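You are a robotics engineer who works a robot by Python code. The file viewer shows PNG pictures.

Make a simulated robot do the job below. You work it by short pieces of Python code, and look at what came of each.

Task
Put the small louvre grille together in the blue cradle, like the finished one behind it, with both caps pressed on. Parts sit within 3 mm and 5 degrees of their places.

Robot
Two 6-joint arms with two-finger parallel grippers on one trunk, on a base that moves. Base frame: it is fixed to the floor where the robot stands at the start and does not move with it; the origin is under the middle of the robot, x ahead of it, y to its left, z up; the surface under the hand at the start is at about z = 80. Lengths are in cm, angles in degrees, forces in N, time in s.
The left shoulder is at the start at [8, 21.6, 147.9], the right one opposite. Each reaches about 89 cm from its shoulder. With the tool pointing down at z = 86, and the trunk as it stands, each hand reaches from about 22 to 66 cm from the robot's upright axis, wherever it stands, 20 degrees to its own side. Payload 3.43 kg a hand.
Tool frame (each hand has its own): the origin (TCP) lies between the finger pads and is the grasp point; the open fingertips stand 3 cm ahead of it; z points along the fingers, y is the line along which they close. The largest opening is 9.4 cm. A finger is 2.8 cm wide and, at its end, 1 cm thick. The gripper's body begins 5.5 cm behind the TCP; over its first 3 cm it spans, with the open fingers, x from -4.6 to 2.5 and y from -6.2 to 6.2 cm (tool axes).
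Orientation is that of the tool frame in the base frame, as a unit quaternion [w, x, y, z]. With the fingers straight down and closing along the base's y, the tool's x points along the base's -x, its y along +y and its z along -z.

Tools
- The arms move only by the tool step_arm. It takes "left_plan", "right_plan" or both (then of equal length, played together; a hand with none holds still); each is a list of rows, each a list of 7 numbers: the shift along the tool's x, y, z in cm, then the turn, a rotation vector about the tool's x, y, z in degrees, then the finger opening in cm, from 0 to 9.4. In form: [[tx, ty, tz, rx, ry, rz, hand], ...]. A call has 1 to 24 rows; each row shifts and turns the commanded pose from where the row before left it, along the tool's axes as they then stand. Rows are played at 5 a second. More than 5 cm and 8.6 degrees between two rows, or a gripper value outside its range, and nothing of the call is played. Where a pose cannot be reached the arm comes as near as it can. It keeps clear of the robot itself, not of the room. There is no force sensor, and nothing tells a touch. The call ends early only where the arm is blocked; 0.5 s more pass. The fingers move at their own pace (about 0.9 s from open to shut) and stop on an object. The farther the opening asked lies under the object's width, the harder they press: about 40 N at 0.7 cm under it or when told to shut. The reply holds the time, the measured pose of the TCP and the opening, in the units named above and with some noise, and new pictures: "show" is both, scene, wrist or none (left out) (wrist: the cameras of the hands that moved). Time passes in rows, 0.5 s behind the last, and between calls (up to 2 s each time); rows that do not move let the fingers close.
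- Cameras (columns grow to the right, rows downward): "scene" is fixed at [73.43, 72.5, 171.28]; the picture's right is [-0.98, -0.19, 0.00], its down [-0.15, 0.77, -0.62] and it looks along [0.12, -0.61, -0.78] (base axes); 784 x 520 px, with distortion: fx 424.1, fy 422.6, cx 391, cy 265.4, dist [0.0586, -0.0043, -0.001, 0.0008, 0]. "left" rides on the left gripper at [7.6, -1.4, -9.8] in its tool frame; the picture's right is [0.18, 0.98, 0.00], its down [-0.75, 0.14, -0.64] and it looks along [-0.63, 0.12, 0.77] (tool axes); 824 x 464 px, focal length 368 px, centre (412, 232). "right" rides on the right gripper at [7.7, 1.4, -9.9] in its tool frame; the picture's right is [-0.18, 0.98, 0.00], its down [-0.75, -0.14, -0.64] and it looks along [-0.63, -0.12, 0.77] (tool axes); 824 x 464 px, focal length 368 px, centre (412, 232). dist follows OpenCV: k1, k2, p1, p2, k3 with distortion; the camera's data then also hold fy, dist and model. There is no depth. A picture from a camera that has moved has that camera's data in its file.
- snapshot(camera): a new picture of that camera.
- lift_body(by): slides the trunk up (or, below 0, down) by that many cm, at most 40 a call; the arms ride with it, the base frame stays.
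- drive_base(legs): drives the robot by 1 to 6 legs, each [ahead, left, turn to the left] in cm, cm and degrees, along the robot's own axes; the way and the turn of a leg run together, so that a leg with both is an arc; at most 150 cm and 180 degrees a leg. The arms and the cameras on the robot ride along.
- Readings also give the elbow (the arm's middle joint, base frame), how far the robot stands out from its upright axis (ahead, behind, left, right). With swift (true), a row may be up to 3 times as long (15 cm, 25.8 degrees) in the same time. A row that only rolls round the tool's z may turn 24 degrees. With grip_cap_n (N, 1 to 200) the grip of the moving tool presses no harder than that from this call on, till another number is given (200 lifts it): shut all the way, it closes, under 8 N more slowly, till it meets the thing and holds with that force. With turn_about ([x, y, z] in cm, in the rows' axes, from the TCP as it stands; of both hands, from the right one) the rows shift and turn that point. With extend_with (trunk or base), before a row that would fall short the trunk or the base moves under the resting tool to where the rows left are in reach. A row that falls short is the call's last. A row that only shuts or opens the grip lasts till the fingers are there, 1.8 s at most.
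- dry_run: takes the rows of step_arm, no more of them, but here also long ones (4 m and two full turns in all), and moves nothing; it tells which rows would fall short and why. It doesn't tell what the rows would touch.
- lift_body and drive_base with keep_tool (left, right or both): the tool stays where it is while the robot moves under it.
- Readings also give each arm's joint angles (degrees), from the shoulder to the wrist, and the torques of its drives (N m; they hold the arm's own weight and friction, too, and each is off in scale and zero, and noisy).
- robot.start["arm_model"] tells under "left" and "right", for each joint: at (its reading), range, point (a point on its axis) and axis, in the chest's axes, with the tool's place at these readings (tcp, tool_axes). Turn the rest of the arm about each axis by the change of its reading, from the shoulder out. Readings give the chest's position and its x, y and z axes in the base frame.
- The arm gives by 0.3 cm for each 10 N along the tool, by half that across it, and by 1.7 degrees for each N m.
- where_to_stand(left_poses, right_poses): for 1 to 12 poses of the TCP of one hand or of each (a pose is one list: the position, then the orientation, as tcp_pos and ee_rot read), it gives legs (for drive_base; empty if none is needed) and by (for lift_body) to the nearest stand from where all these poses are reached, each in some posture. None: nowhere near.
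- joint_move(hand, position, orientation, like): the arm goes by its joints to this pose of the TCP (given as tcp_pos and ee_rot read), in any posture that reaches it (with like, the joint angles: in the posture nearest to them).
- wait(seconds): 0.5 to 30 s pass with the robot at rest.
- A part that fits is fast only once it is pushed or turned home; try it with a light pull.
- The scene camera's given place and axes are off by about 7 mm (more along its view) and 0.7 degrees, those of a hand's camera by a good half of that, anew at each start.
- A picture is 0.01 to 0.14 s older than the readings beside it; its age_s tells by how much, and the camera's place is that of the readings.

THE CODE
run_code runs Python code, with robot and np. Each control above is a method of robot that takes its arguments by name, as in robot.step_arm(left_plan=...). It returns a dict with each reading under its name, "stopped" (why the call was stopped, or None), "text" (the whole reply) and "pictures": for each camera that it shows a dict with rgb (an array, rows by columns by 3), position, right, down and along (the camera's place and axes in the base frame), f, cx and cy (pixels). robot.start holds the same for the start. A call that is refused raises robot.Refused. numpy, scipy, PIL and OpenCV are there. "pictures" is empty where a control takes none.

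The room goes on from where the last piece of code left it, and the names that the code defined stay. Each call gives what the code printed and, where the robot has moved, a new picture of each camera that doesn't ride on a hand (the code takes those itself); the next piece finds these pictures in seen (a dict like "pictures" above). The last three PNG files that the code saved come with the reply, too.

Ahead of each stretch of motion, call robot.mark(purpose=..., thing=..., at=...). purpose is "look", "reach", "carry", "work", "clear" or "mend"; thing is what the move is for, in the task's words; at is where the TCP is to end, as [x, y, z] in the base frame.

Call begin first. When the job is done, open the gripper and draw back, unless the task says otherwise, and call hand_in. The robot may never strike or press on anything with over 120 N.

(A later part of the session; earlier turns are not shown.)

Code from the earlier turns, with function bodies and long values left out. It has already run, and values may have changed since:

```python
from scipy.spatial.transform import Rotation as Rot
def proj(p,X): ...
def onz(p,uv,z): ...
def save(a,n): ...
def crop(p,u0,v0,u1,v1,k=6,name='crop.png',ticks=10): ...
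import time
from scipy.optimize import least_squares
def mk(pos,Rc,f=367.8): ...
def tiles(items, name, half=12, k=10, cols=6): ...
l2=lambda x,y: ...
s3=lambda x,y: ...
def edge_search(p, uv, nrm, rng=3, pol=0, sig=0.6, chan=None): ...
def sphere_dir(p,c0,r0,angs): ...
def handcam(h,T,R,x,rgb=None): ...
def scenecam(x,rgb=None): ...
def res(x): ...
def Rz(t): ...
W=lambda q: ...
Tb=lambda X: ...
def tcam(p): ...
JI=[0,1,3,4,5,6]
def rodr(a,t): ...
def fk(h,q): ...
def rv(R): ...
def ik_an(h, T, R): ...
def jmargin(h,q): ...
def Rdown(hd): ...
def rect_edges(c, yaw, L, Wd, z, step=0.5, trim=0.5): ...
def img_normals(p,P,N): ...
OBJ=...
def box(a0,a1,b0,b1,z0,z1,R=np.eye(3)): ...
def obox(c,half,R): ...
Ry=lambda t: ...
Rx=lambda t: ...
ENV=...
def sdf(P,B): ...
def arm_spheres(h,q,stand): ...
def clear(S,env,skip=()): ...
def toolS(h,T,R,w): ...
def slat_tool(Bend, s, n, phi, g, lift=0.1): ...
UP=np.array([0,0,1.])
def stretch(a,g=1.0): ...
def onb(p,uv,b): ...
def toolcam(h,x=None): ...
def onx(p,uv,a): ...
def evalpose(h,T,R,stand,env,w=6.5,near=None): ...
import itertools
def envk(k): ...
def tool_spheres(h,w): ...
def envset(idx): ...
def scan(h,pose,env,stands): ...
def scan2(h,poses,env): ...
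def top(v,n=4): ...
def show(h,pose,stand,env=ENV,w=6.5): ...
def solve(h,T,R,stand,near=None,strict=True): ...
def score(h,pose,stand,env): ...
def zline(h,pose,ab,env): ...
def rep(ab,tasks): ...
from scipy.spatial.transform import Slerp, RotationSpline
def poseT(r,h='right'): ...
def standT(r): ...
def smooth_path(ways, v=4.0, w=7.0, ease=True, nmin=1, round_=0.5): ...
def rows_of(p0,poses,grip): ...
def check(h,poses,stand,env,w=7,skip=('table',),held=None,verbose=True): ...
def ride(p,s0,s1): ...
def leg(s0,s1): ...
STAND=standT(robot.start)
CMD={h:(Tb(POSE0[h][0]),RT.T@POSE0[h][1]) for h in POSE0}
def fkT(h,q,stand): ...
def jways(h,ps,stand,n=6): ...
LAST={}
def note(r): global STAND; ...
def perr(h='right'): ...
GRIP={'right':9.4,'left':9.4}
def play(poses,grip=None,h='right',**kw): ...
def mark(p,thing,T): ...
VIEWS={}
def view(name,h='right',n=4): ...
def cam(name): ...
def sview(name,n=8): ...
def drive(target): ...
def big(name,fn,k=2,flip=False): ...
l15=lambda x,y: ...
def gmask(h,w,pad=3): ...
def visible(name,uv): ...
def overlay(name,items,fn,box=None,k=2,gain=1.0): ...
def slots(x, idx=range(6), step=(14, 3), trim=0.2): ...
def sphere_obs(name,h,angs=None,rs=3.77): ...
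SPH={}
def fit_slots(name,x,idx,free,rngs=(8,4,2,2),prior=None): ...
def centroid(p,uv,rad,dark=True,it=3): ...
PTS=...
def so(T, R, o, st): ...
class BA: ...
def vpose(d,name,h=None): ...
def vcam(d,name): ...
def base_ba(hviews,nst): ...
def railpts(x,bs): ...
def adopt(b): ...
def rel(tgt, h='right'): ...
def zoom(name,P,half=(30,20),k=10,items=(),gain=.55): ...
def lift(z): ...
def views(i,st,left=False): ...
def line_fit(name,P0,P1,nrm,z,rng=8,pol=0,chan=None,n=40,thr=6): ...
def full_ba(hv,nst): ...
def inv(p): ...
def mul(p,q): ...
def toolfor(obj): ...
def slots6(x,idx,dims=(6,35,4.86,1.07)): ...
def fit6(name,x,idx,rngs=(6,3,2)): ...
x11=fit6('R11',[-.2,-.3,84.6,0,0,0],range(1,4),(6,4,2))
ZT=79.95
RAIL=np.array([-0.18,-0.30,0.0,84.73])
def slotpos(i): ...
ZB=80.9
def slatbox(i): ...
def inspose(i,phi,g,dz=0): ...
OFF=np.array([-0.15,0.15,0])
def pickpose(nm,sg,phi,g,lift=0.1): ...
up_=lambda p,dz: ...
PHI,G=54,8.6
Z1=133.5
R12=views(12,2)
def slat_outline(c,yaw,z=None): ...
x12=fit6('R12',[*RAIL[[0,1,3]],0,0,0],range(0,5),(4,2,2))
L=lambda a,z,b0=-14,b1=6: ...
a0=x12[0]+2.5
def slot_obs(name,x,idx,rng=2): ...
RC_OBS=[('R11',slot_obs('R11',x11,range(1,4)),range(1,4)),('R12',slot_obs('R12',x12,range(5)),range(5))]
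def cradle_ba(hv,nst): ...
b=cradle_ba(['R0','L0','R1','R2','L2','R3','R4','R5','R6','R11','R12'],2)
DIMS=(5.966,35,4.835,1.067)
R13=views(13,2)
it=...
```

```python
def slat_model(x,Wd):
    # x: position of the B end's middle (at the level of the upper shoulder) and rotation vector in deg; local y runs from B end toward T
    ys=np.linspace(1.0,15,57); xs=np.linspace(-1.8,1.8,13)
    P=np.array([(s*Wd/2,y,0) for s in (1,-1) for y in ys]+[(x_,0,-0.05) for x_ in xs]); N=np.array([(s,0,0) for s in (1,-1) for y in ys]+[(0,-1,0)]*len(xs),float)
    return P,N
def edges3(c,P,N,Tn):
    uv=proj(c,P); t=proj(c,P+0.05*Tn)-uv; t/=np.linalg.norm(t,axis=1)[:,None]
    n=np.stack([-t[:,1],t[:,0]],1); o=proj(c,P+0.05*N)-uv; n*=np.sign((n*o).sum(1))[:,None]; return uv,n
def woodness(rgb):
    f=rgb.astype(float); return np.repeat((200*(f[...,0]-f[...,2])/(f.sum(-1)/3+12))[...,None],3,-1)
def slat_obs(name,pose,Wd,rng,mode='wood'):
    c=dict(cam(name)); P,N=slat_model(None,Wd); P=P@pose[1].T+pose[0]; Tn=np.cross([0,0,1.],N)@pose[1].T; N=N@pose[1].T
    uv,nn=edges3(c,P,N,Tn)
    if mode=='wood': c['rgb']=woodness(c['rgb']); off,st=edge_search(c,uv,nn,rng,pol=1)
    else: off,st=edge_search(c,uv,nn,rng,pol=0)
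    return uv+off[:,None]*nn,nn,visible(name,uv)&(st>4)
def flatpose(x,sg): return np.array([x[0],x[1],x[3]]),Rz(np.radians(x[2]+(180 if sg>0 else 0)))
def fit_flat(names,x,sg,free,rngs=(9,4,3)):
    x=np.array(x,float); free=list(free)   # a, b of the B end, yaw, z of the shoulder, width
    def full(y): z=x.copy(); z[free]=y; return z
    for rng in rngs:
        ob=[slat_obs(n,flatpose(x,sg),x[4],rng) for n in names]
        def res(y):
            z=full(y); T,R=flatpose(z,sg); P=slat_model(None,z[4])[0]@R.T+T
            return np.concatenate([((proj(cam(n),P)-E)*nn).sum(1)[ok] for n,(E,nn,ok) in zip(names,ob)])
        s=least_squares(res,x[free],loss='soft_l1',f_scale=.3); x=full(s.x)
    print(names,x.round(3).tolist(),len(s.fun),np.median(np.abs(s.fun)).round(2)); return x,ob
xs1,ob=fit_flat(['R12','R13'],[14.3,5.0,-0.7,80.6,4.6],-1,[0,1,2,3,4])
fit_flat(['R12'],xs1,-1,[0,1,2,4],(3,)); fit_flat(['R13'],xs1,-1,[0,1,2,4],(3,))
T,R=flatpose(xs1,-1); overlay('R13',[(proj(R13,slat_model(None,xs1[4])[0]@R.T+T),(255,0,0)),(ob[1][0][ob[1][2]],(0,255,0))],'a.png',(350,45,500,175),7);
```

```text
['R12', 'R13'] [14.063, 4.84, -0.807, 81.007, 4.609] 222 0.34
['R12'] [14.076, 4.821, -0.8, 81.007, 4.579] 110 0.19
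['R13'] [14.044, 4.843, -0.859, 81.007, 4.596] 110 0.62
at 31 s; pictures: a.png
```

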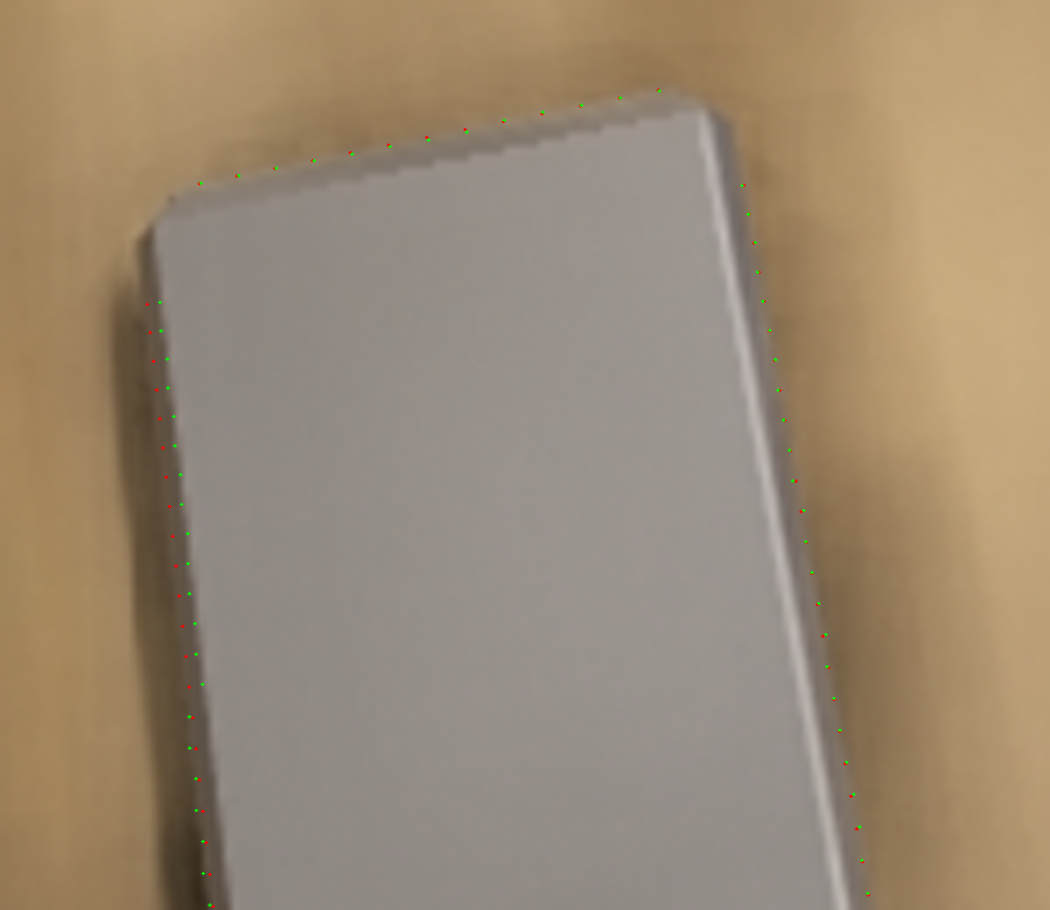

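```python
def grasp_from(x,sg,phi,g,zc):
    s=Rz(np.radians(x[2]))@np.array([0,sg,0.]); return slat_tool(np.array([x[0],x[1],zc]),s,UP,phi,g,0)
def corner(r=None):
    T,R=poseT(r or LAST['r']); return T+R@[-1.4,0,3]
xs1[0]=14.1
tg=grasp_from(xs1,-1,PHI,G,79.9); c_=rel(tg)
play([up_(c_,2.3),up_(c_,0.9),up_(c_,0.3),c_],6.4); print('corner',corner(),LAST['r']['right_joint torques'],'miss',poseT(LAST['r'])[0]-tg[0])
R14=views(14,2); big('R14','a.png',1.5)
```

```text
t 31.7 at [14.32 15.25 82.96] err [0.21 0.26 0.33] rot [ 0.1   0.21 -0.18] grip 6.39 chest z 133.46
corner [14.31 13.63 80.08] [1.19, 15.16, -0.93, 2.66, -0.09, -0.15, -0.11] miss [0.07 0.21 0.16]
at 32 s; pictures: scene, a.png
```

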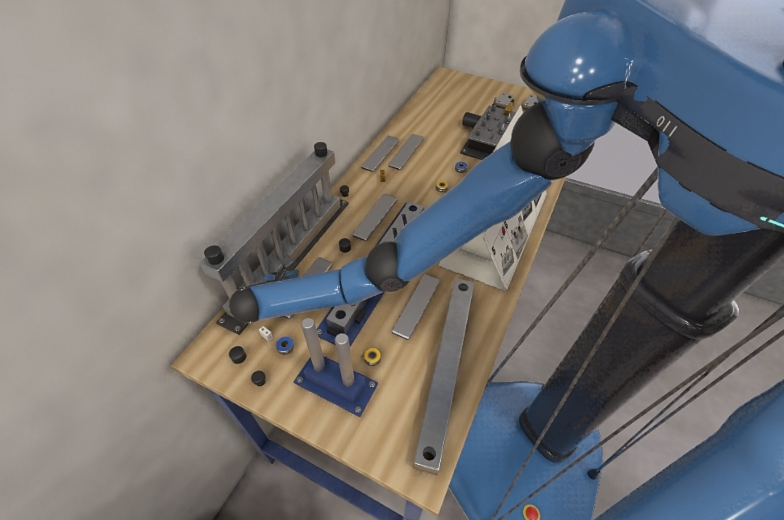

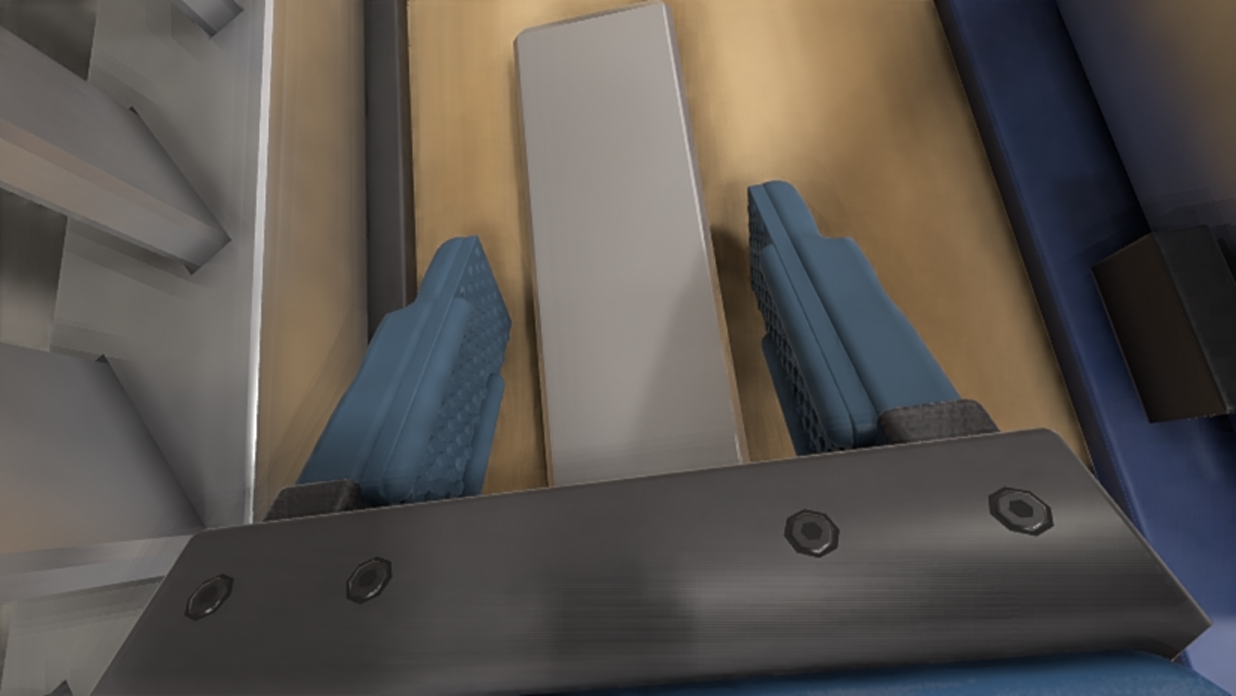

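```python
x14,_=fit_flat(['R14'],xs1,-1,[0,1,2,4],(5,3))
T,R=CMD['right']; p=(T+[x14[0]+.11-14.31,-1.25,0.22],R)
play([p,p],[5.8,3.4]); print('corner',corner(),LAST['r']['right_joint torques'])
R15=views(15,2); big('R15','a.png',1.5); x15,_=fit_flat(['R15'],x14,-1,[0,1,2,4],(5,3))
```

```text
['R14'] [14.144, 4.947, -0.628, 81.007, 4.555] 98 0.22
t 32.6 at [14.16 14.05 82.93] err [0.12 0.31 0.08] rot [ 0.46 -0.   -0.33] grip 4.70 chest z 133.58
corner [14.16 12.44 80.04] [1.12, 15.07, -0.36, 3.81, -0.83, -0.57, -0.28]
['R15'] [13.906, 5.054, -1.891, 81.007, 4.511] 64 0.44
at 33 s; pictures: scene, a.png
```

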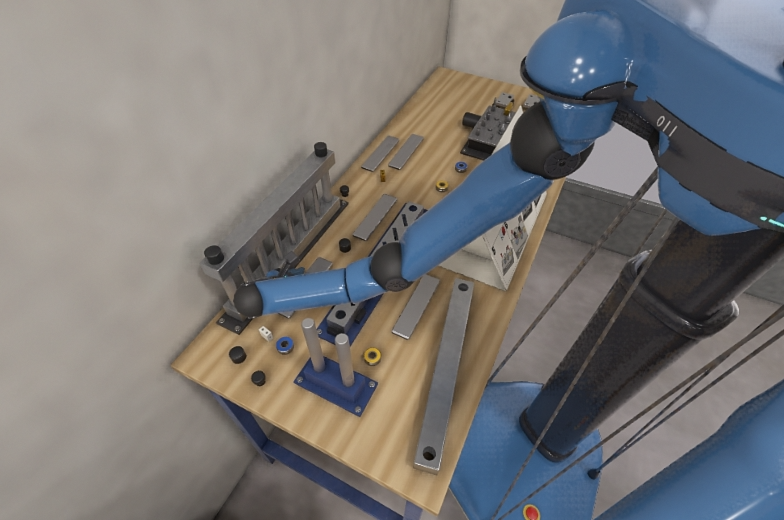

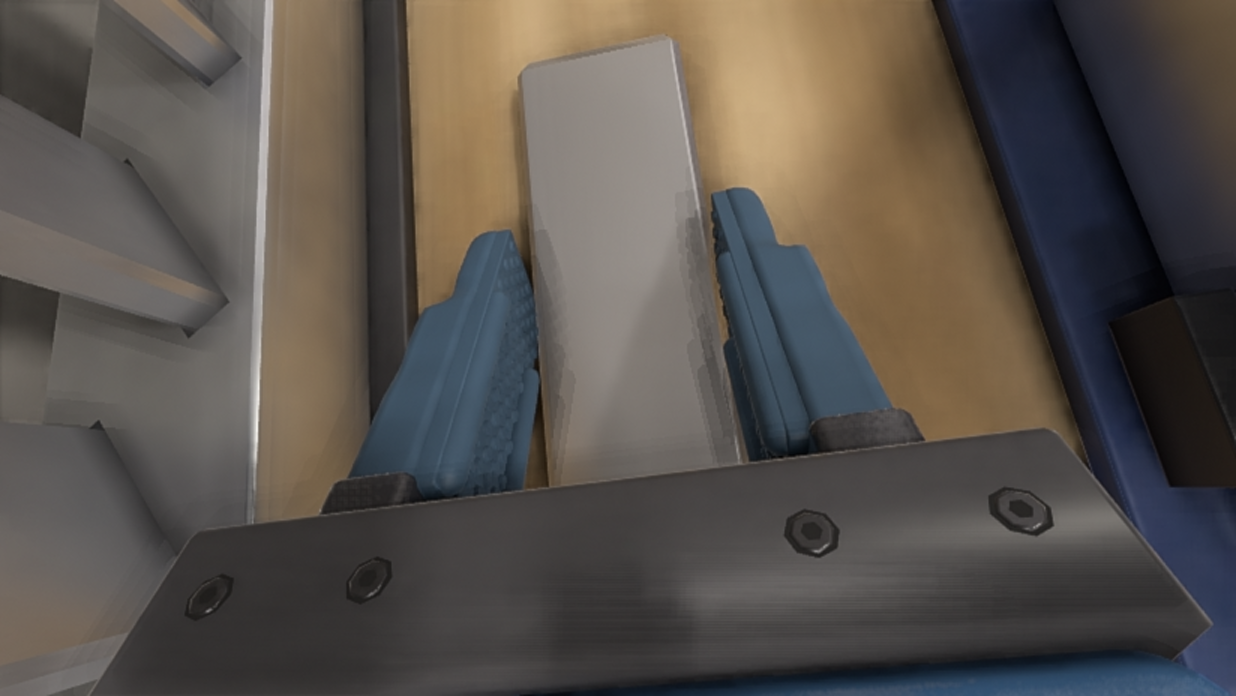

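```python
WS=4.7; TS=0.93
save(np.hstack([stretch(crop(R15,335,15,400,75,11,None)),stretch(crop(R15,410,10,475,70,11,None))]),'a.png')
```

```text
at 33 s; pictures: a.png
```

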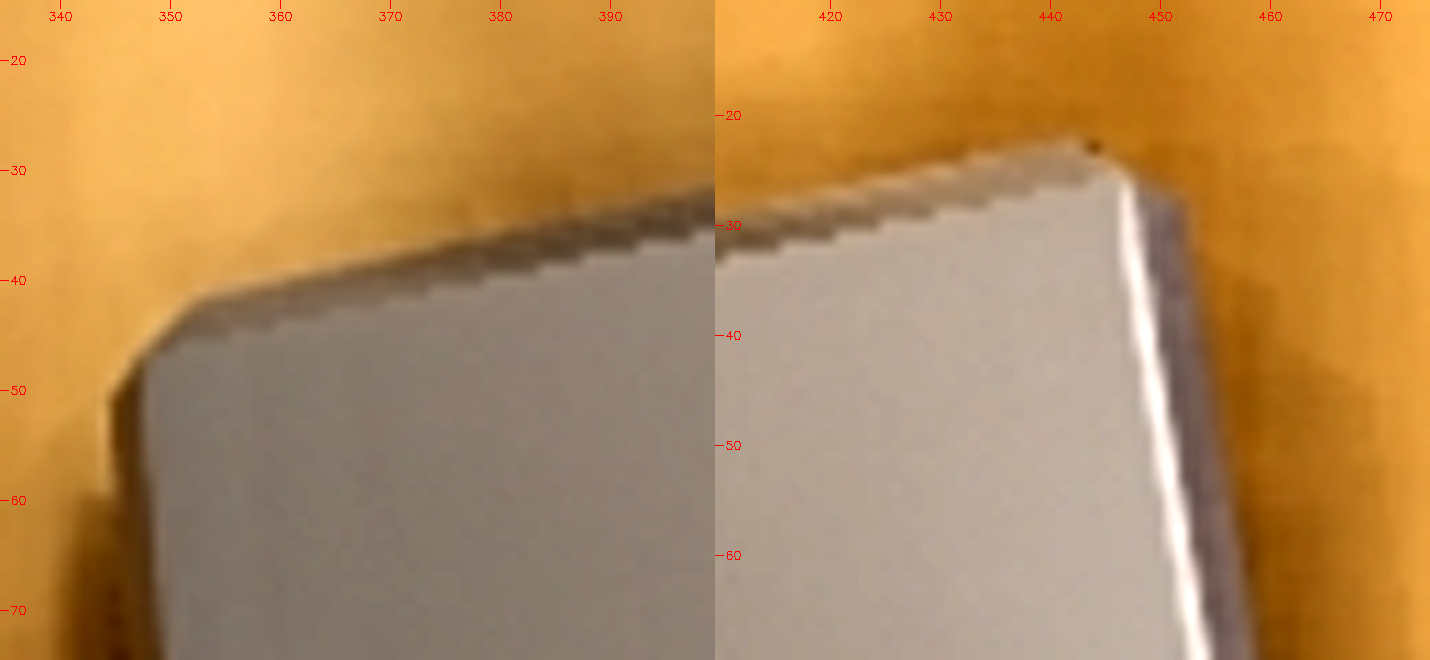

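```python
def inhand_flat(name,uvL,uvR,zsh=None):
    c=cam(name); v=VIEWS[name]
    A,B=onz(c,uvL,80.7),onz(c,uvR,80.7); h=c['position'][2]-80.7; z=c['position'][2]-h*WS/np.linalg.norm(A-B)
    print('shoulder z from width %.2f'%z); z=z if zsh is None else zsh
    A,B=onz(c,uvL,z),onz(c,uvR,z); M=(A+B)/2; K=v['T']+v['R']@[-1.4,0,3]; y=K-M; y[2]=0; g=np.linalg.norm(y); y/=g
    print('g %.2f'%(g+.5),'yaw vs tool %.2f'%np.degrees(np.arcsin(y@v['R'][:,1])),'end square %.2f'%np.degrees(np.arcsin(y@(A-B)/WS)),'corner below shoulder %.2f'%(z-K[2]))
    R=np.stack([np.cross(y,UP),y,UP],1)
    return mul(inv((v['T'],v['R'])),(M-0.5*y-(TS/2-0.2)*UP,R))   # origin: middle of the B end, mid thickness; y toward T; z toward the hand
HELD=inhand_flat('R15',(344.3,51),(452.2,27.8)); print(HELD[0])
def slatS(H): return np.array([np.r_[H[0]+H[1]@[x_,y_,0],.47] for x_ in (-1.9,0,1.9) for y_ in np.linspace(.45,19.5,12)])
def slat_goal(i,dz,dn=0,dl=0):
    n=Rz(np.radians(35+RAIL[2]))@[-1.,0,0]; l=np.cross(UP,n); return slotpos(i)+[0,0,RAIL[3]+dz]+dn*n+dl*l,np.stack([l,UP,n],1)
def slotpos(i): return np.array([RAIL[0],RAIL[1],0])+Rz(np.radians(RAIL[2]))@[0,(2.5-i)*DIMS[0],0]
def mix(p,q,t): return p[0]+(q[0]-p[0])*t,Slerp([0,1],Rot.from_matrix([p[1],q[1]]))(t).as_matrix()
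RAIL=np.array([-0.15,-0.35,0.1,84.65])
p0=CMD['right']; hov=rel(toolfor(slat_goal(0,2.0)))
def carry_ways(p0,hov,l1=3.0,zm=None,t=.5,off=(0,0,0)):
    m=mix(p0,hov,t); m=(np.r_[m[0][:2],hov[0][2]+1.5 if zm is None else zm]+off,m[1])
    return [p0,up_(p0,l1),m,up_(hov,1.5),hov]
for l1,zm,t in ((2.5,94,.45),(2.5,96,.5),(3,97,.4)):
    path=smooth_path(carry_ways(p0,hov,l1,zm,t),v=3.5,w=7.5); check('right',path,STAND,ENV,4.7,held=slatS(HELD)); print('   table',min(clear(slatS(mul(p,HELD)),{'t':ENV['table']})[0] for p in path[2:]))
```

```text
shoulder z from width 80.83
g 7.61 yaw vs tool -0.33 end square 0.26 corner below shoulder 0.79
[3.49 0.04 8.85]
right 17 rows; arm (3.3, 'model', 0) tool (2.7, 'model', 0) held (1.0, 'brail', 9) joint margin -8.8 max dq 11 q end [ 54. -20. 143.  17. -91. -26.]
   table 3.2
right 17 rows; arm (3.3, 'model', 0) tool (2.7, 'model', 0) held (1.8, 'brail', 16) joint margin -10.8 max dq 11 q end [ 54. -20. 143.  17. -91. -26.]
   table 3.4
right 17 rows; arm (3.2, 'model', 0) tool (2.6, 'model', 0) held (1.8, 'brail', 16) joint margin -13.9 max dq 12 q end [ 54. -20. 143.  17. -91. -26.]
   table 4.4
at 33 s; pictures: none, as the robot has not moved
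```

```python
Z2=143.; st2=(*STAND[:3],Z2); p1=up_(p0,Z2-STAND[3])
def tryway(ways,stand,env,w=4.7,held=None,v=3.5,ww=7.5,j=False):
    path=smooth_path(jways('right',ways,stand,4) if j else ways,v=v,w=ww); ok=check('right',path,stand,env,w,held=held,skip=() if held is not None else ('table',)); return path
for t,zm,off in ((.5,95,(0,0,0)),(.5,96,(1,0,0)),(.4,95,(1,0,0))):
    m=mix(p1,hov,t); m=(np.r_[m[0][:2],zm]+off,m[1]); path=tryway([p1,m,up_(hov,1.5),hov],st2,ENV,held=slatS(HELD))
path=tryway([p1,up_(hov,2.0),hov],st2,ENV,held=slatS(HELD),j=True)
```

```text
right 16 rows; arm (4.3, 'model', 0) tool (2.9, 'model', 0) held (1.6, 'brail', 8) joint margin 3.6 max dq 10 q end [ 54. -25. 129.  18. -72. -32.]
right 16 rows; arm (4.3, 'model', 0) tool (2.9, 'model', 0) held (1.8, 'brail', 15) joint margin 3.2 max dq 10 q end [ 54. -25. 129.  18. -72. -32.]
right 16 rows; arm (4.3, 'model', 0) tool (2.9, 'model', 0) held (1.8, 'brail', 9) joint margin 3.6 max dq 9 q end [ 54. -25. 129.  18. -72. -32.]
right 16 rows; arm (4.0, 'model', 0) tool (-0.5, 'brail', 9) held (-2.9, 'table', 7) joint margin 9.1 max dq 7 q end [ 54. -25. 129.  18. -72. -32.]
at 33 s; pictures: none, as the robot has not moved
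```

```python
mark('carry','slat 1',toolfor(slat_goal(0,-3.7))[0])
lift(Z2); R16=views(16,2)
def corners_px(name,H):
    v=VIEWS[name]; P=np.array([(s*WS/2,.5,TS/2-.2) for s in (1,-1)]+[(s*WS/2,y,TS/2-.2) for s in (1,-1) for y in (2,3.5,5,6.5)]); o=mul((v['T'],v['R']),H); return proj(cam(name),P@o[1].T+o[0])
a=overlay('R16',[(corners_px('R16',HELD),(255,0,0))],'a.png',(320,0,500,110),6)
```

```text
t 34.3 chest z 142.88 at [14.15 14.09 92.43] err [0.11 0.35 0.16] rot [ 0.31  0.05 -0.18] grip 4.70
at 34 s; pictures: scene, a.png
```

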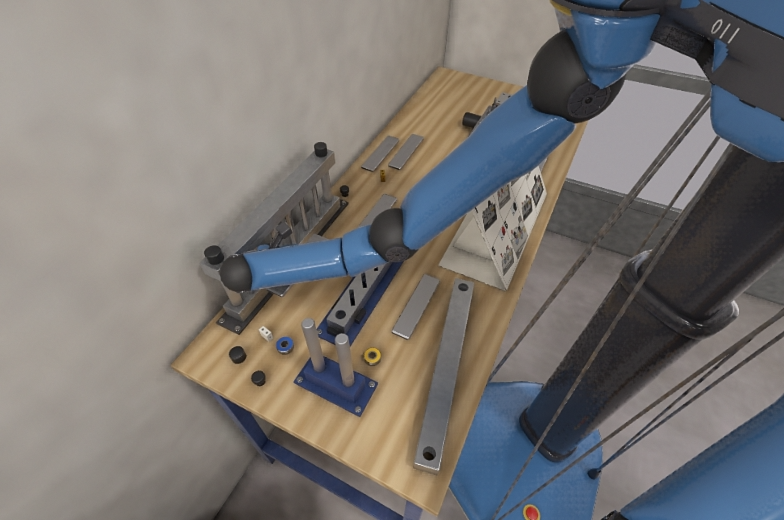

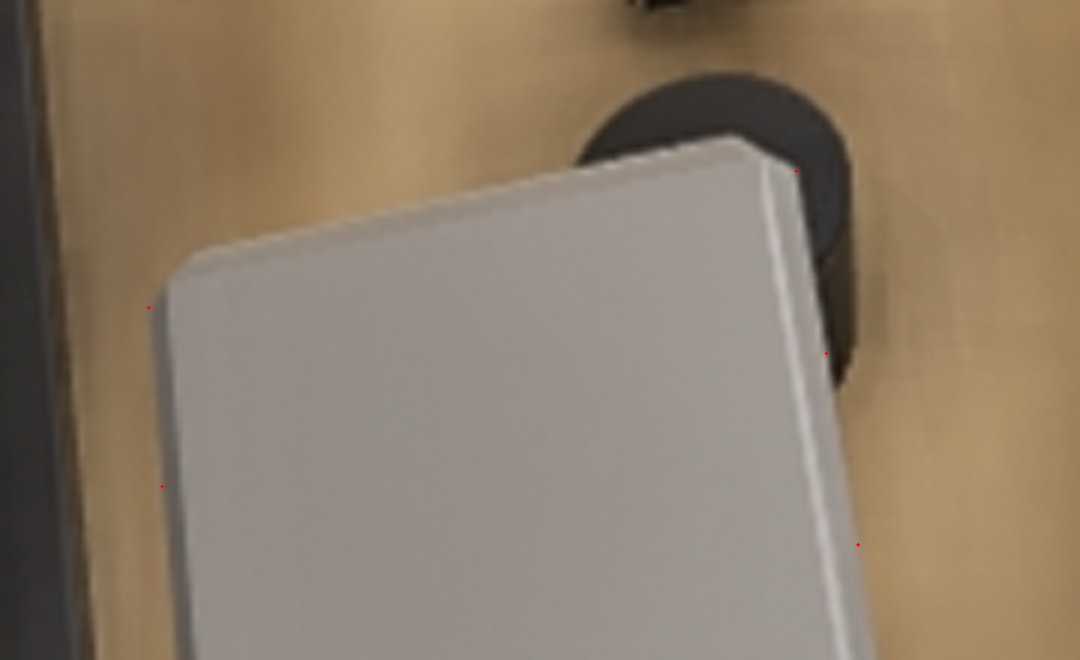

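```python
p1=CMD['right']; hov=rel(toolfor(slat_goal(0,1.0))); m=mix(p1,hov,.5); m=(np.r_[m[0][:2],96.5]+[.5,0,0],m[1])
path=tryway([p1,m,up_(hov,2.5),hov],STAND,ENV,held=slatS(HELD))
play(path); R17=views(17,2)
def slat_box(o,ys=(0.5,19.5)):
    P=[(s*WS/2,y,t*(TS/2-.15)) for s in (1,-1) for t in (1,-1) for y in np.linspace(*ys,14)]
    return np.array(P)@o[1].T+o[0]
o=mul(poseT(LAST['r']),HELD); print('foot',o[0],slat_goal(0,1)[0],np.degrees(rv(o[1]@slat_goal(0,0)[1].T)))
overlay('R17',[(corners_px('R17',HELD),(255,0,0)),(proj(R17,slots([*RAIL,*DIMS])[0]),(0,255,0))],'a.png')
S=cam('S17'); save(zoom('S17',[0,13,90],(40,45),10,[(proj(S,slat_box(o)),(255,0,0)),(proj(S,slots([*RAIL,*DIMS],[0],step=(6,2))[0]),(0,255,0))],gain=.8),'b.png')
```

```text
right 16 rows; arm (4.3, 'model', 0) tool (2.9, 'model', 0) held (0.7, 'brail', 15) joint margin 2.4 max dq 10 q end [ 54. -25. 127.  18. -71. -33.]
t 37.2 at [ 0.68 13.41 97.18] err [2.91 0.53 2.47] rot [-12.81   7.07   6.26] grip 4.70 chest z 142.82
foot [ 1.43 12.76 87.71] [-0.18 14.56 85.65] [-13.1    7.02   6.46]
at 37 s; pictures: scene, a.png, b.png
```

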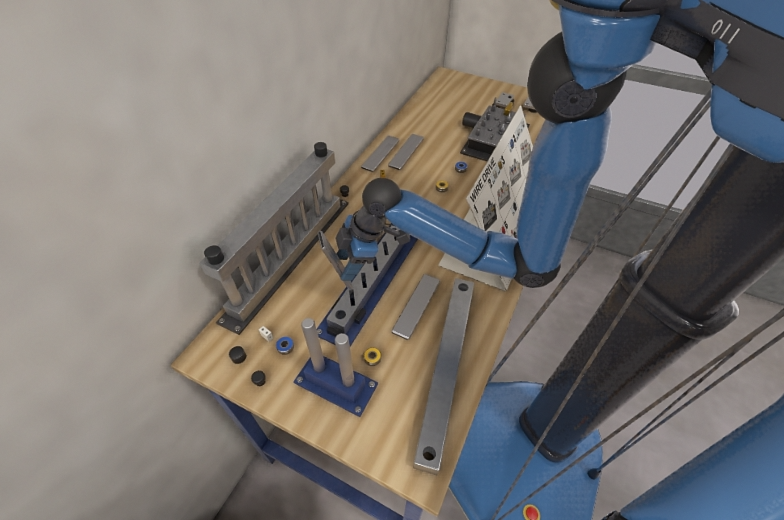

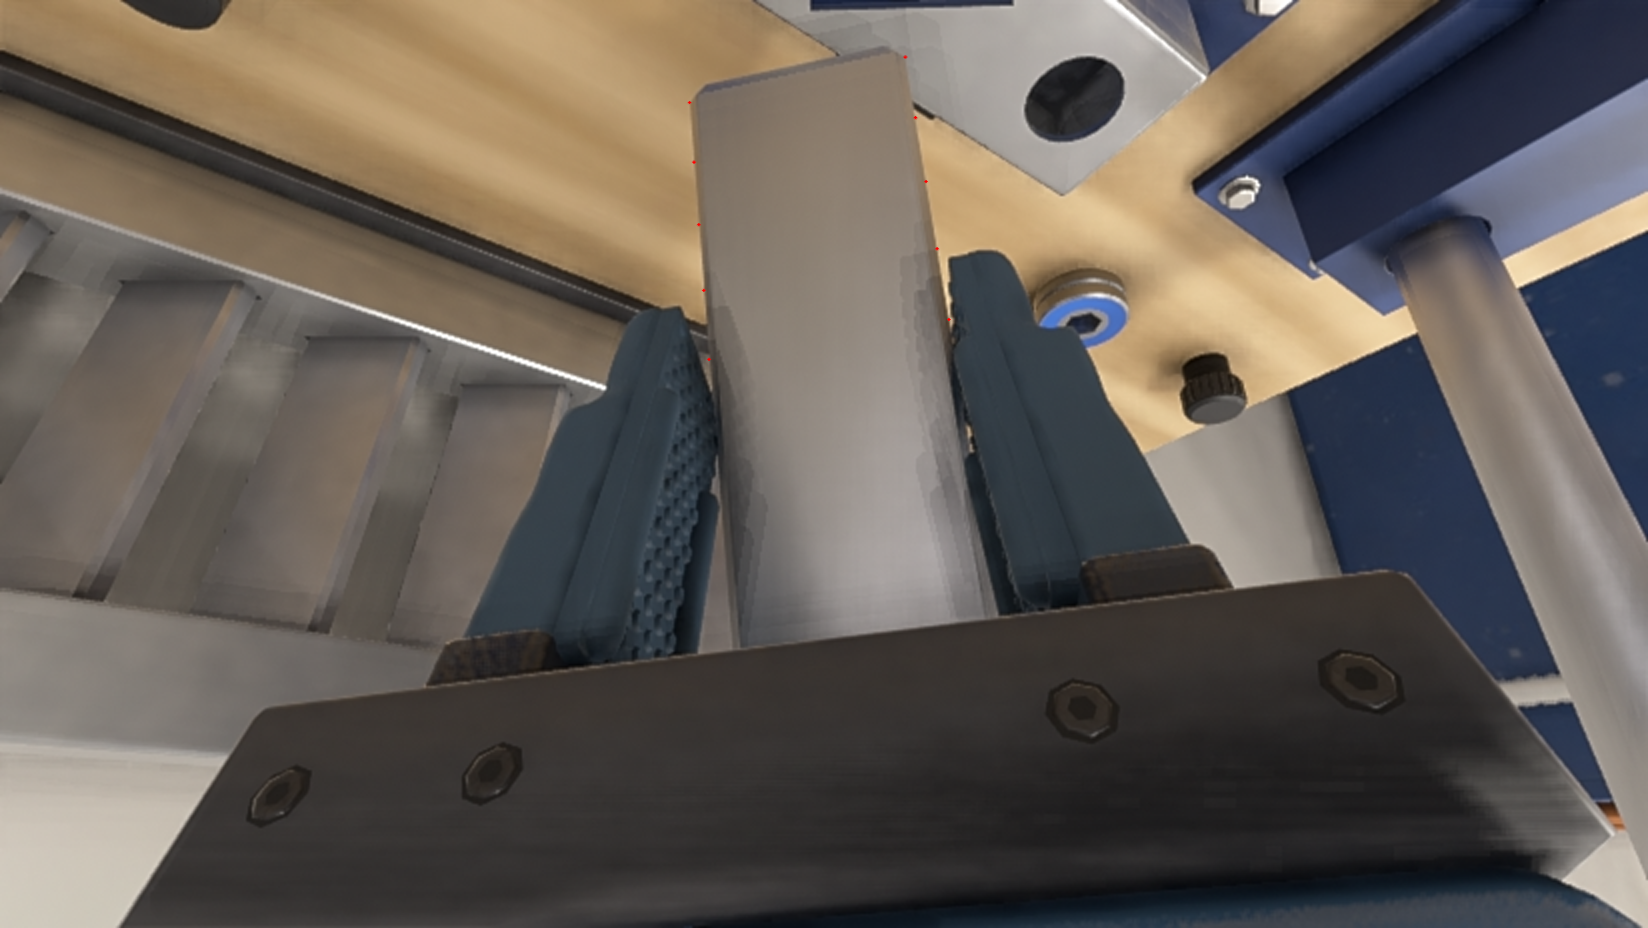

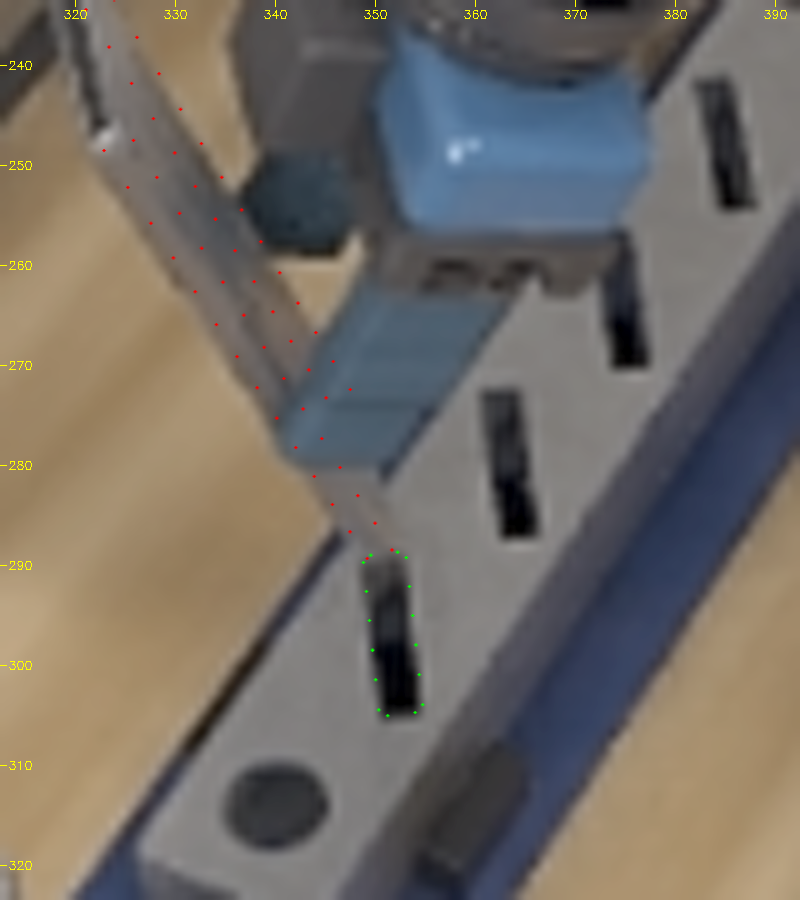

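```python
print(LAST['r']['text'])
cur=poseT(LAST['r'])
for i,p in enumerate(path[-7:]): print(len(path)-7+i+1,(cur[0]-p[0]).round(2),np.degrees(rv(cur[1]@p[1].T)).round(1),solve('right',*p,STAND).round(0), fk('right',solve('right',*p,STAND))[2][2].round(0))
```

```text
t: 37.2
left_tcp_pos: [70.55, 84.2, 101.1]
left_ee_rot: [0.0, -0.366, 0.931, 0.0]
left_grip_width: 9.42
left_joint angles: [1.7, 33.4, 0.0, 75.7, 0.0, -109.1, -1.7]
left_joint torques: [-0.11, 16.26, 0.15, 7.49, 0.07, 0.05, 0.02]
left_elbow: [48.41, 62.32, 114.19]
right_tcp_pos: [94.81, 14.39, 97.18]
right_ee_rot: [0.2, -0.239, 0.95, -0.007]
right_grip_width: 4.7
right_joint angles: [47.0, -13.6, 0.0, 126.9, 6.4, -91.1, -31.0]
right_joint torques: [1.09, 3.45, -0.49, 4.36, 0.27, 0.46, -0.24]
right_elbow: [56.17, 14.85, 107.0]
right hand out of reach, approached as far as the arm can: row 13 (row 13: the arm would meet the robot's body; short by 0.9 cm and 6.0 degrees)
right joints allow a turn about the tool's z of: [200.0, -140.0]
trunk travel left (down, up): [-76.1, 7.9]
robot x, y, heading: [40.67, 24.78, 42.9]
stands out: [66.8, 35.4, 37.0, 48.5]
chest position: [40.65, 24.75, 142.82]
chest axes: [[0.7327, 0.6805, 0.0003], [-0.6805, 0.7327, -0.0004], [-0.0005, 0.0001, 1.0]]
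10 [-2.73  0.25  0.43] [14.  -7.2 -7.4] [  42.   -3.  119.   -5. -104.  -38.] [  9. -23. -36.]
11 [-1.45  0.32  0.33] [ 7.9 -4.  -4.3] [ 44.  -8. 123.   0. -99. -35.] [  7. -21. -36.]
12 [-0.18  0.38  0.22] [ 1.9 -0.7 -1.2] [ 47. -12. 126.   5. -93. -32.] [  5. -19. -36.]
13 [1.09 0.44 0.12] [-4.2  2.5  1.8] [ 49. -17. 129.  10. -86. -31.] [  3. -16. -36.]
14 [2.3  0.5  0.21] [-9.9  5.5  4.8] [ 52. -22. 130.  15. -78. -30.] [  2. -13. -35.]
15 [2.83 0.53 1.5 ] [-12.4   6.9   6.1] [ 53. -25. 129.  17. -73. -31.] [  1. -12. -34.]
16 [2.91 0.53 2.47] [-12.8   7.1   6.3] [ 54. -25. 127.  18. -71. -32.] [  1. -12. -34.]
at 37 s; pictures: none, as the robot has not moved
```

```python
CMD['right']=poseT(LAST['r'])
qc=np.array(LAST['r']['right_joint angles'])[JI]
def dry(poses,h='right',g=None): return robot.dry_run(**{h+'_plan':rows_of(CMD[h],poses,GRIP[h] if g is None else g)})['text']
print(dry(path[12:]))
import re
for q1 in (0,15,30,45,60,75,90,100):
    # go to q1 with the arm out, then draw the elbow back
    q=np.array([q1,10,95,0,-80,-30.]); ps=[fkT('right',qc+(q-qc)*t,STAND) for t in (.25,.5,.75,1)]
    q2s=np.arange(6,-51,-3.); 
    for a in q2s: ps.append(fkT('right',np.array([q1,a,105-a*.5,0,-70,-30.]),STAND))
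    t=dry(ps); m=re.search(r'row (\d+)',t); k=int(m.group(1))-5 if m else None
    print(q1,None if k is None else (q2s[k],fk('right',np.array([q1,q2s[k],100,0,-70,0.]))[2][2].round(0)),t[:110])
```

```text
right hand would fall short: row 1, 2, 3, 4 (row 1: the arm would meet the robot's body; short by 1.2 cm and 5.0 degrees; no clear posture reaches the last pose from here; it does with the base 0.0 cm ahead and 10.0 to the left; it does with the tool turned by [-23.0, 14.0, -13.0] degrees about the base axes; with extend_with the robot looks for a place from which the rows are in reach)
0 None every row is in reach
15 (np.float64(-36.0), array([-10., -17., -31.])) right hand would fall short: row 19, 20, 21, 22, 23 (row 19: the arm would meet the robot's body; short by 1.3
30 (np.float64(-21.0), array([ -0., -17., -35.])) right hand would fall short: row 14, 15, 16, 17, 18, 19, 20, 21, 22, 23 (row 14: the arm would meet the robot'
45 (np.float64(-15.0), array([  4., -17., -36.])) right hand would fall short: row 12, 13, 14, 15, 16, 17, 18, 19, 20, 21, 22, 23 (row 12: the arm would meet th
60 (np.float64(-15.0), array([  5., -17., -36.])) right hand would fall short: row 12, 13, 14, 15, 16, 17, 18, 19, 20, 21, 22, 23 (row 12: the arm would meet th
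75 (np.float64(-15.0), array([  6., -16., -36.])) right hand would fall short: row 12, 13, 14, 15, 16, 17, 18, 19, 20, 21, 22, 23 (row 12: the arm would meet th
90 (np.float64(-15.0), array([  8., -16., -36.])) right hand would fall short: row 12, 13, 14, 15, 16, 17, 18, 19, 20, 21, 22, 23 (row 12: the arm would meet th
100 (np.float64(-15.0), array([  9., -16., -36.])) right hand would fall short: row 12, 13, 14, 15, 16, 17, 18, 19, 20, 21, 22, 23 (row 12: the arm would meet th
at 37 s; pictures: scene
```

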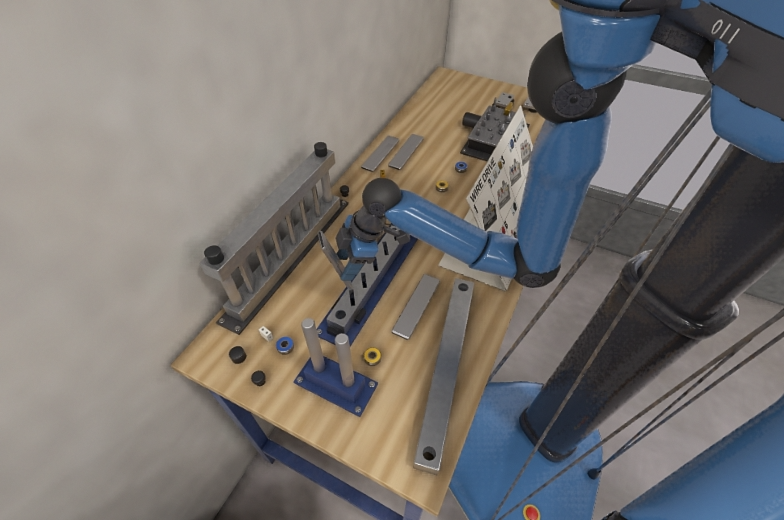

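```python
def selfm(h,q): return abs(fk(h,q)[2][2][1])-17.3
def score(h,pose,stand,env):
    q=solve(h,*pose,stand)
    if q is None: return -9
    return min(clear(arm_spheres(h,q,stand),env)[0],jmargin(h,q)/1.5,(q[2]-12)/3,selfm(h,q)*2.5)
_jm=jmargin
def check(h,poses,stand,env,w=7,skip=('table',),held=None,verbose=True):
    a=(99,'');t=(99,'');hd=(99,'');jm=99;sm=99;Q=[]
    for i,p in enumerate(poses):
        st=stand[i] if isinstance(stand,list) else stand
        q=solve(h,*p,st,strict=False)
        if q is None: print('unreachable row',i); jm=-99; continue
        Q.append(q); jm=min(jm,jmargin(h,q)); sm=min(sm,selfm(h,q)); a=min(a,clear(arm_spheres(h,q,st),env)+(i,)); t=min(t,clear(toolS(h,*p,w),env,skip)+(i,))
        if held is not None:
            S=held.copy(); S[:,:3]=S[:,:3]@p[1].T+p[0]; hd=min(hd,clear(S,env,skip)+(i,))
    Q=np.array(Q); dq=np.abs(np.diff(Q,axis=0)).max() if len(Q)>1 else 0
    if verbose: print(h,len(poses),'rows; arm',a,'tool',t,'held',hd,'joints %.1f self %.1f dq %.0f'%(jm,sm,dq),'q',Q[-1].round(0) if len(Q) else None)
    return a[0],t[0],hd[0],jm,dq,sm
def slatbox(i): return obox(slotpos(i)+[0,0,ZB+10],[.46,2.35,10],Rz(np.radians(35)))
ZS=np.arange(126,151,4)
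TK={'I0':([toolfor(slat_goal(0,d)) for d in (-3.7,3)],[]),'S2':([up_(pickpose('S2',-1,55,8.3),d) for d in (0,3)],[0]),'I1':([inspose(1,55,8.3,d) for d in (0,6.5)],[0]),
    'S5':([up_(pickpose('S5',-1,60,10),d) for d in (0,2)],[0,1]),'I2':([inspose(2,60,10,d) for d in (0,6.5)],[0,1])}
cands=list(itertools.product((-54,-57,-60,-63,-66),(0,5,10,15,20),(15,30,45,60)))
t0=time.time(); TAB={}
for k,(ps,e_) in TK.items():
    env={n:v for n,v in envset(e_).items() if n in('sign','prop','model','p1','p2','s0','s1','table','toprail','mcap1','mcap2')}
    TAB[k]=np.array([[min(score('right',p,(*c,z),env) for p in ps) for z in ZS] for c in cands])
print(time.time()-t0)
legd=np.array([np.hypot(c[0]+32,c[1]-41) for c in cands])
allm=np.min([TAB[k].max(1) for k in TAB],0); allm[legd<36]=-9
for i in np.argsort(-allm)[:6]: print(cands[i],{k:(TAB[k][i].max().round(1).item(),int(ZS[TAB[k][i].argmax()])) for k in TAB})
m3=np.min([TAB[k] for k in ('I0','S2','I1')],0); m3[legd<36]=-9
for i in np.argsort(-m3.max(1))[:6]: print('same z',cands[i],m3[i].round(1))
```

```text
20.170015335083008
(-63, 15, 60) {'I0': (6.3, 130), 'S2': (5.2, 126), 'I1': (5.6, 150), 'S5': (3.0, 142), 'I2': (3.0, 150)}
(-66, 20, 60) {'I0': (11.2, 138), 'S2': (4.2, 126), 'I1': (6.0, 146), 'S5': (3.0, 134), 'I2': (3.3, 150)}
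(-63, 20, 60) {'I0': (8.9, 134), 'S2': (4.0, 126), 'I1': (6.2, 150), 'S5': (3.0, 134), 'I2': (3.4, 150)}
(-63, 20, 45) {'I0': (10.1, 134), 'S2': (5.4, 126), 'I1': (5.4, 146), 'S5': (3.0, 142), 'I2': (2.8, 150)}
(-66, 15, 60) {'I0': (10.6, 138), 'S2': (5.3, 126), 'I1': (5.5, 150), 'S5': (3.0, 142), 'I2': (2.8, 150)}
(-66, 20, 45) {'I0': (10.4, 138), 'S2': (5.6, 126), 'I1': (5.3, 146), 'S5': (3.0, 142), 'I2': (2.7, 150)}
same z (-66, 15, 60) [-9.   3.7  5.3 -9.  -9.  -9.  -9. ]
same z (-63, 20, 45) [-9.   3.4  5.3 -9.  -9.  -9.  -9. ]
same z (-63, 15, 60) [-9.   2.6  5.1  3.9 -9.  -9.  -9. ]
same z (-63, 10, 60) [-9.   4.4  4.9  3.6 -9.  -9.  -9. ]
same z (-66, 10, 60) [ 0.4  4.6  4.8 -9.  -9.  -9.  -9. ]
same z (-63, 15, 45) [ 0.1  4.5  4.7  3.5 -9.  -9.  -9. ]
at 37 s; pictures: none, as the robot has not moved
```

```python
B2=(-63,12,STAND[2],STAND[3])
CMD['left']=poseT(LAST['r'],'left'); ql=solve('left',*CMD['left'],STAND); ql2=ql.copy(); ql2[0]-=19
lp=smooth_path([fkT('left',ql+(ql2-ql)*t,STAND) for t in np.linspace(0,1,6)],v=4.5); check('left',lp,STAND,ENV,9.4)
lg,sp=leg(STAND,B2); print(lg); check('left',[ride(lp[-1],STAND,s) for s in sp],sp,ENV,9.4); check('left',[ride(lp[-1],STAND,(*B2[:3],132))],(*B2[:3],132),ENV,9.4)
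check('right',[CMD['right']]*len(sp),sp,ENV,4.7)
t=dry(lp,'left'); print(t)
mark('mend','slat 1',toolfor(slat_goal(0,1))[0])
if t.startswith('every'):
    play(lp,h='left')
    s0=STAND; r=robot.drive_base(legs=[lg],keep_tool='right'); note(r); CMD['left']=ride(CMD['left'],s0,STAND); print(np.round(STAND,2),perr()); print([l for l in r['text'].split('\n') if ':' not in l[:32] or 'tool' in l])
    R18=views(18,3,True); big('R18','a.png',1.5); big('L18','b.png',1)
```

```text
left 6 rows; arm (5.7, 'fence', 0) tool (19.7, 'fence', 0) held (99, '') joints 5.9 self -2.6 dq 4 q [ -17.   34.   75.   -0. -109.   -2.]
[-2.3599089490622616, 8.769650164309526, 0.0]
left 16 rows; arm (4.9, 'fence', 15) tool (21.0, 'fence', 15) held (99, '') joints 6.0 self -2.6 dq 0 q [ -17.   34.   75.   -0. -109.   -2.]
left 1 rows; arm (4.9, 'fence', 0) tool (19.2, 'toprail', 0) held (99, '') joints 6.0 self -2.6 dq 0 q [ -17.   34.   75.   -0. -109.   -2.]
right 16 rows; arm (10.2, 'sign', 0) tool (9.0, 'brail', 0) held (99, '') joints 20.1 self 0.8 dq 1 q [ 54.  -0. 114.   9. -92. -37.]
every row is in reach
t 38.8 at [-27.13  62.9  101.02] err [-0.03 -0.13 -0.08] rot [ 0.25 -0.   -0.13] grip 9.42 chest z 142.83
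[-63.05  12.07  57.94 142.8 ] at [ 0.68 13.38 97.14] err [ 0.01 -0.03 -0.04] rot [0.02 0.15 0.13] grip 4.70
[]
at 41 s; pictures: scene, a.png, b.png
```

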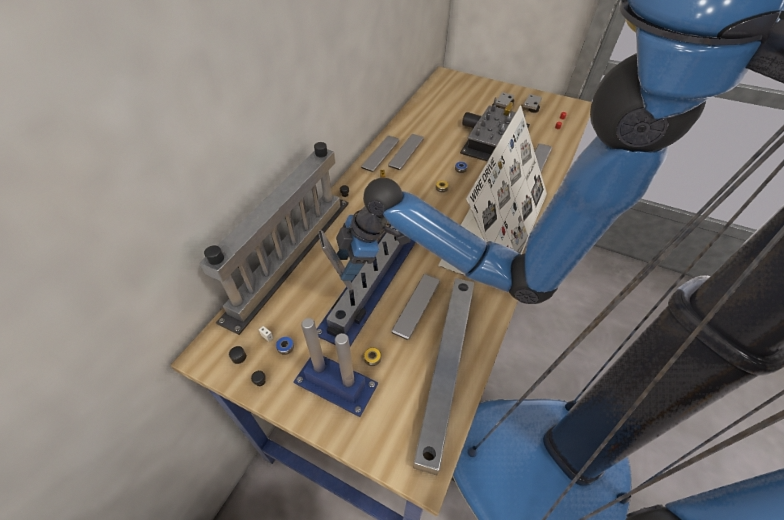

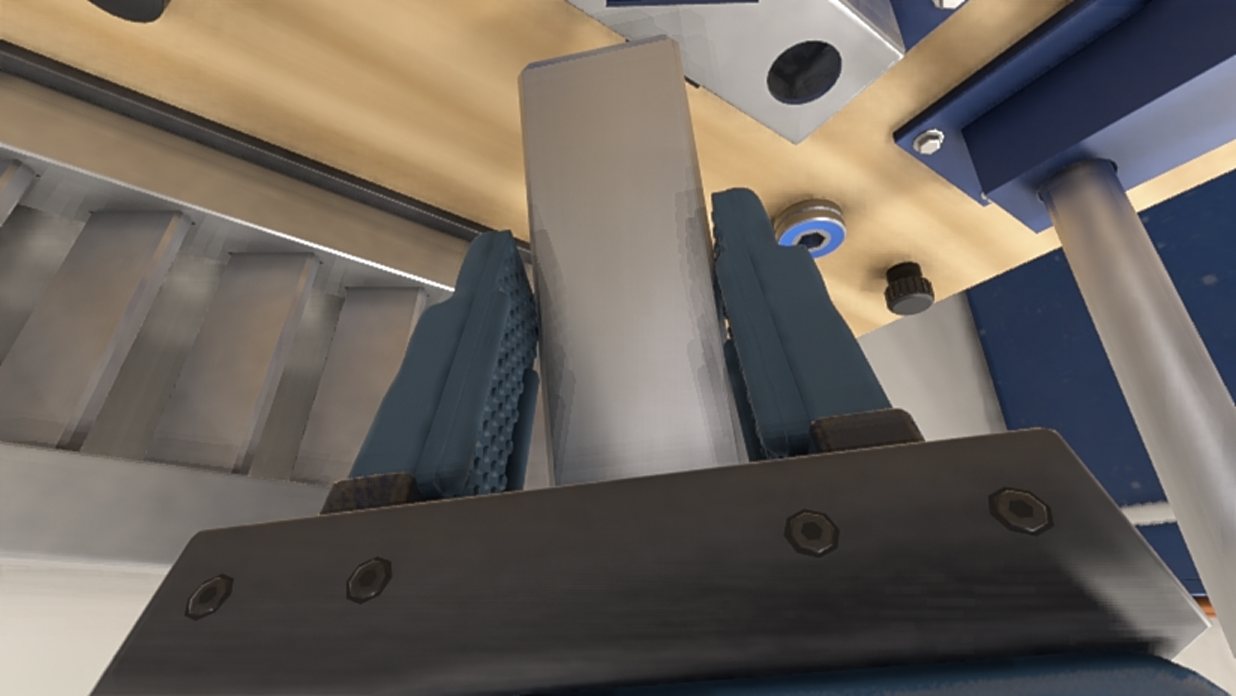

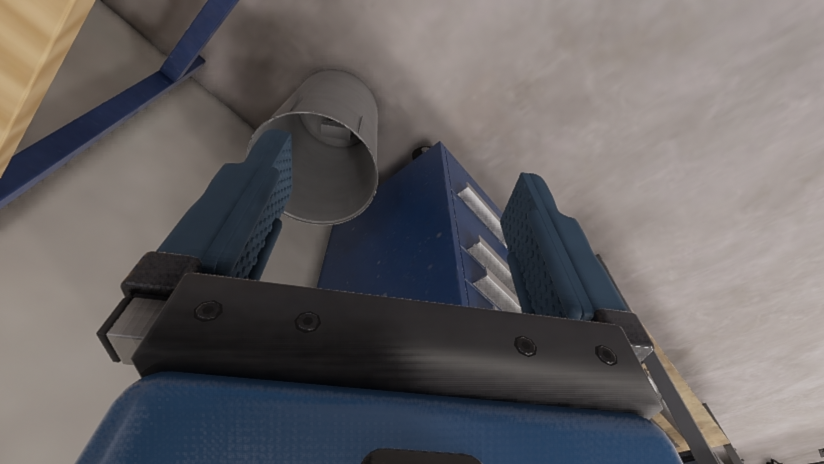

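```python
def selfm(h,q):
    e=fk(h,q)[2][2]; return max(abs(e[1])-17.3,e[0]-17)
def go(path,grip=None,h='right',**kw):
    t=dry(path,h,None if grip is None else np.max(grip)) if len(path)<=24 else dry(path[1::2]+[path[-1]],h)
    if not t.startswith('every'): print('NOT PLAYED:',t); return None
    r=play(path,grip,h,**kw)
    for l in r['text'].split('\n'):
        if 'out of reach' in l or 'blocked' in l or 'short' in l: print(l)
    return r
CMD['right']=poseT(LAST['r'])
mark('carry','slat 1',toolfor(slat_goal(0,-3.7))[0])
hov=toolfor(slat_goal(0,1.0))
path=tryway([CMD['right'],up_(mix(CMD['right'],hov,.85),0.9),hov],STAND,ENV,held=slatS(HELD),v=3,ww=6)
go(path); R19=views(19,3)
def report(n,i,dz,k=2):
    o=mul(poseT(LAST['r']),HELD); g=slat_goal(i,0); d=g[1].T@(o[0]-g[0])
    print('foot (along slot, up, toward hand)',d.round(2),'rot',np.degrees(rv(g[1].T@o[1])).round(2),'torque',LAST['r']['right_joint torques'])
    R=cam('R%d'%n); a=overlay('R%d'%n,[(corners_px('R%d'%n,HELD),(255,0,0)),(proj(R,slots([*RAIL,*DIMS])[0]),(0,255,0)),(proj(R,hole_pts()),(0,255,0))],None,(250,0,650,150),4)
    S=cam('S%d'%n); b_=zoom('S%d'%n,slotpos(i)+[0,0,91],(30,38),8,[(proj(S,slat_box(o)),(255,0,0)),(proj(S,slots([*RAIL,*DIMS],[i],step=(6,2))[0]),(0,255,0))],gain=.8)
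    save(a,'a.png'); save(b_,'b.png')
HS=40.92
def hole_pts(r=1.2):
    t=np.linspace(0,2*np.pi,24,endpoint=False); C=np.stack([r*np.cos(t),r*np.sin(t),0*t],1)
    return np.vstack([c+C for c in railpts(RAIL,[HS/2,-HS/2])])
report(19,0,1)
```

```text
right 5 rows; arm (10.0, 'sign', 4) tool (7.1, 'brail', 4) held (0.9, 'brail', 4) joints 23.8 self 1.6 dq 5 q [ 60. -11. 116.  21. -76. -36.]
t 42.6 at [-2.11 13.2  94.67] err [ 0.01 -0.02 -0.2 ] rot [-0.2  -0.3  -0.21] grip 4.70 chest z 142.78
foot (along slot, up, toward hand) [ 0.09  0.81 -0.02] rot [ 0.13 -0.21  0.34] torque [1.18, 3.96, -0.7, 5.13, 0.56, 0.69, -0.25]
at 43 s; pictures: scene, a.png, b.png
```

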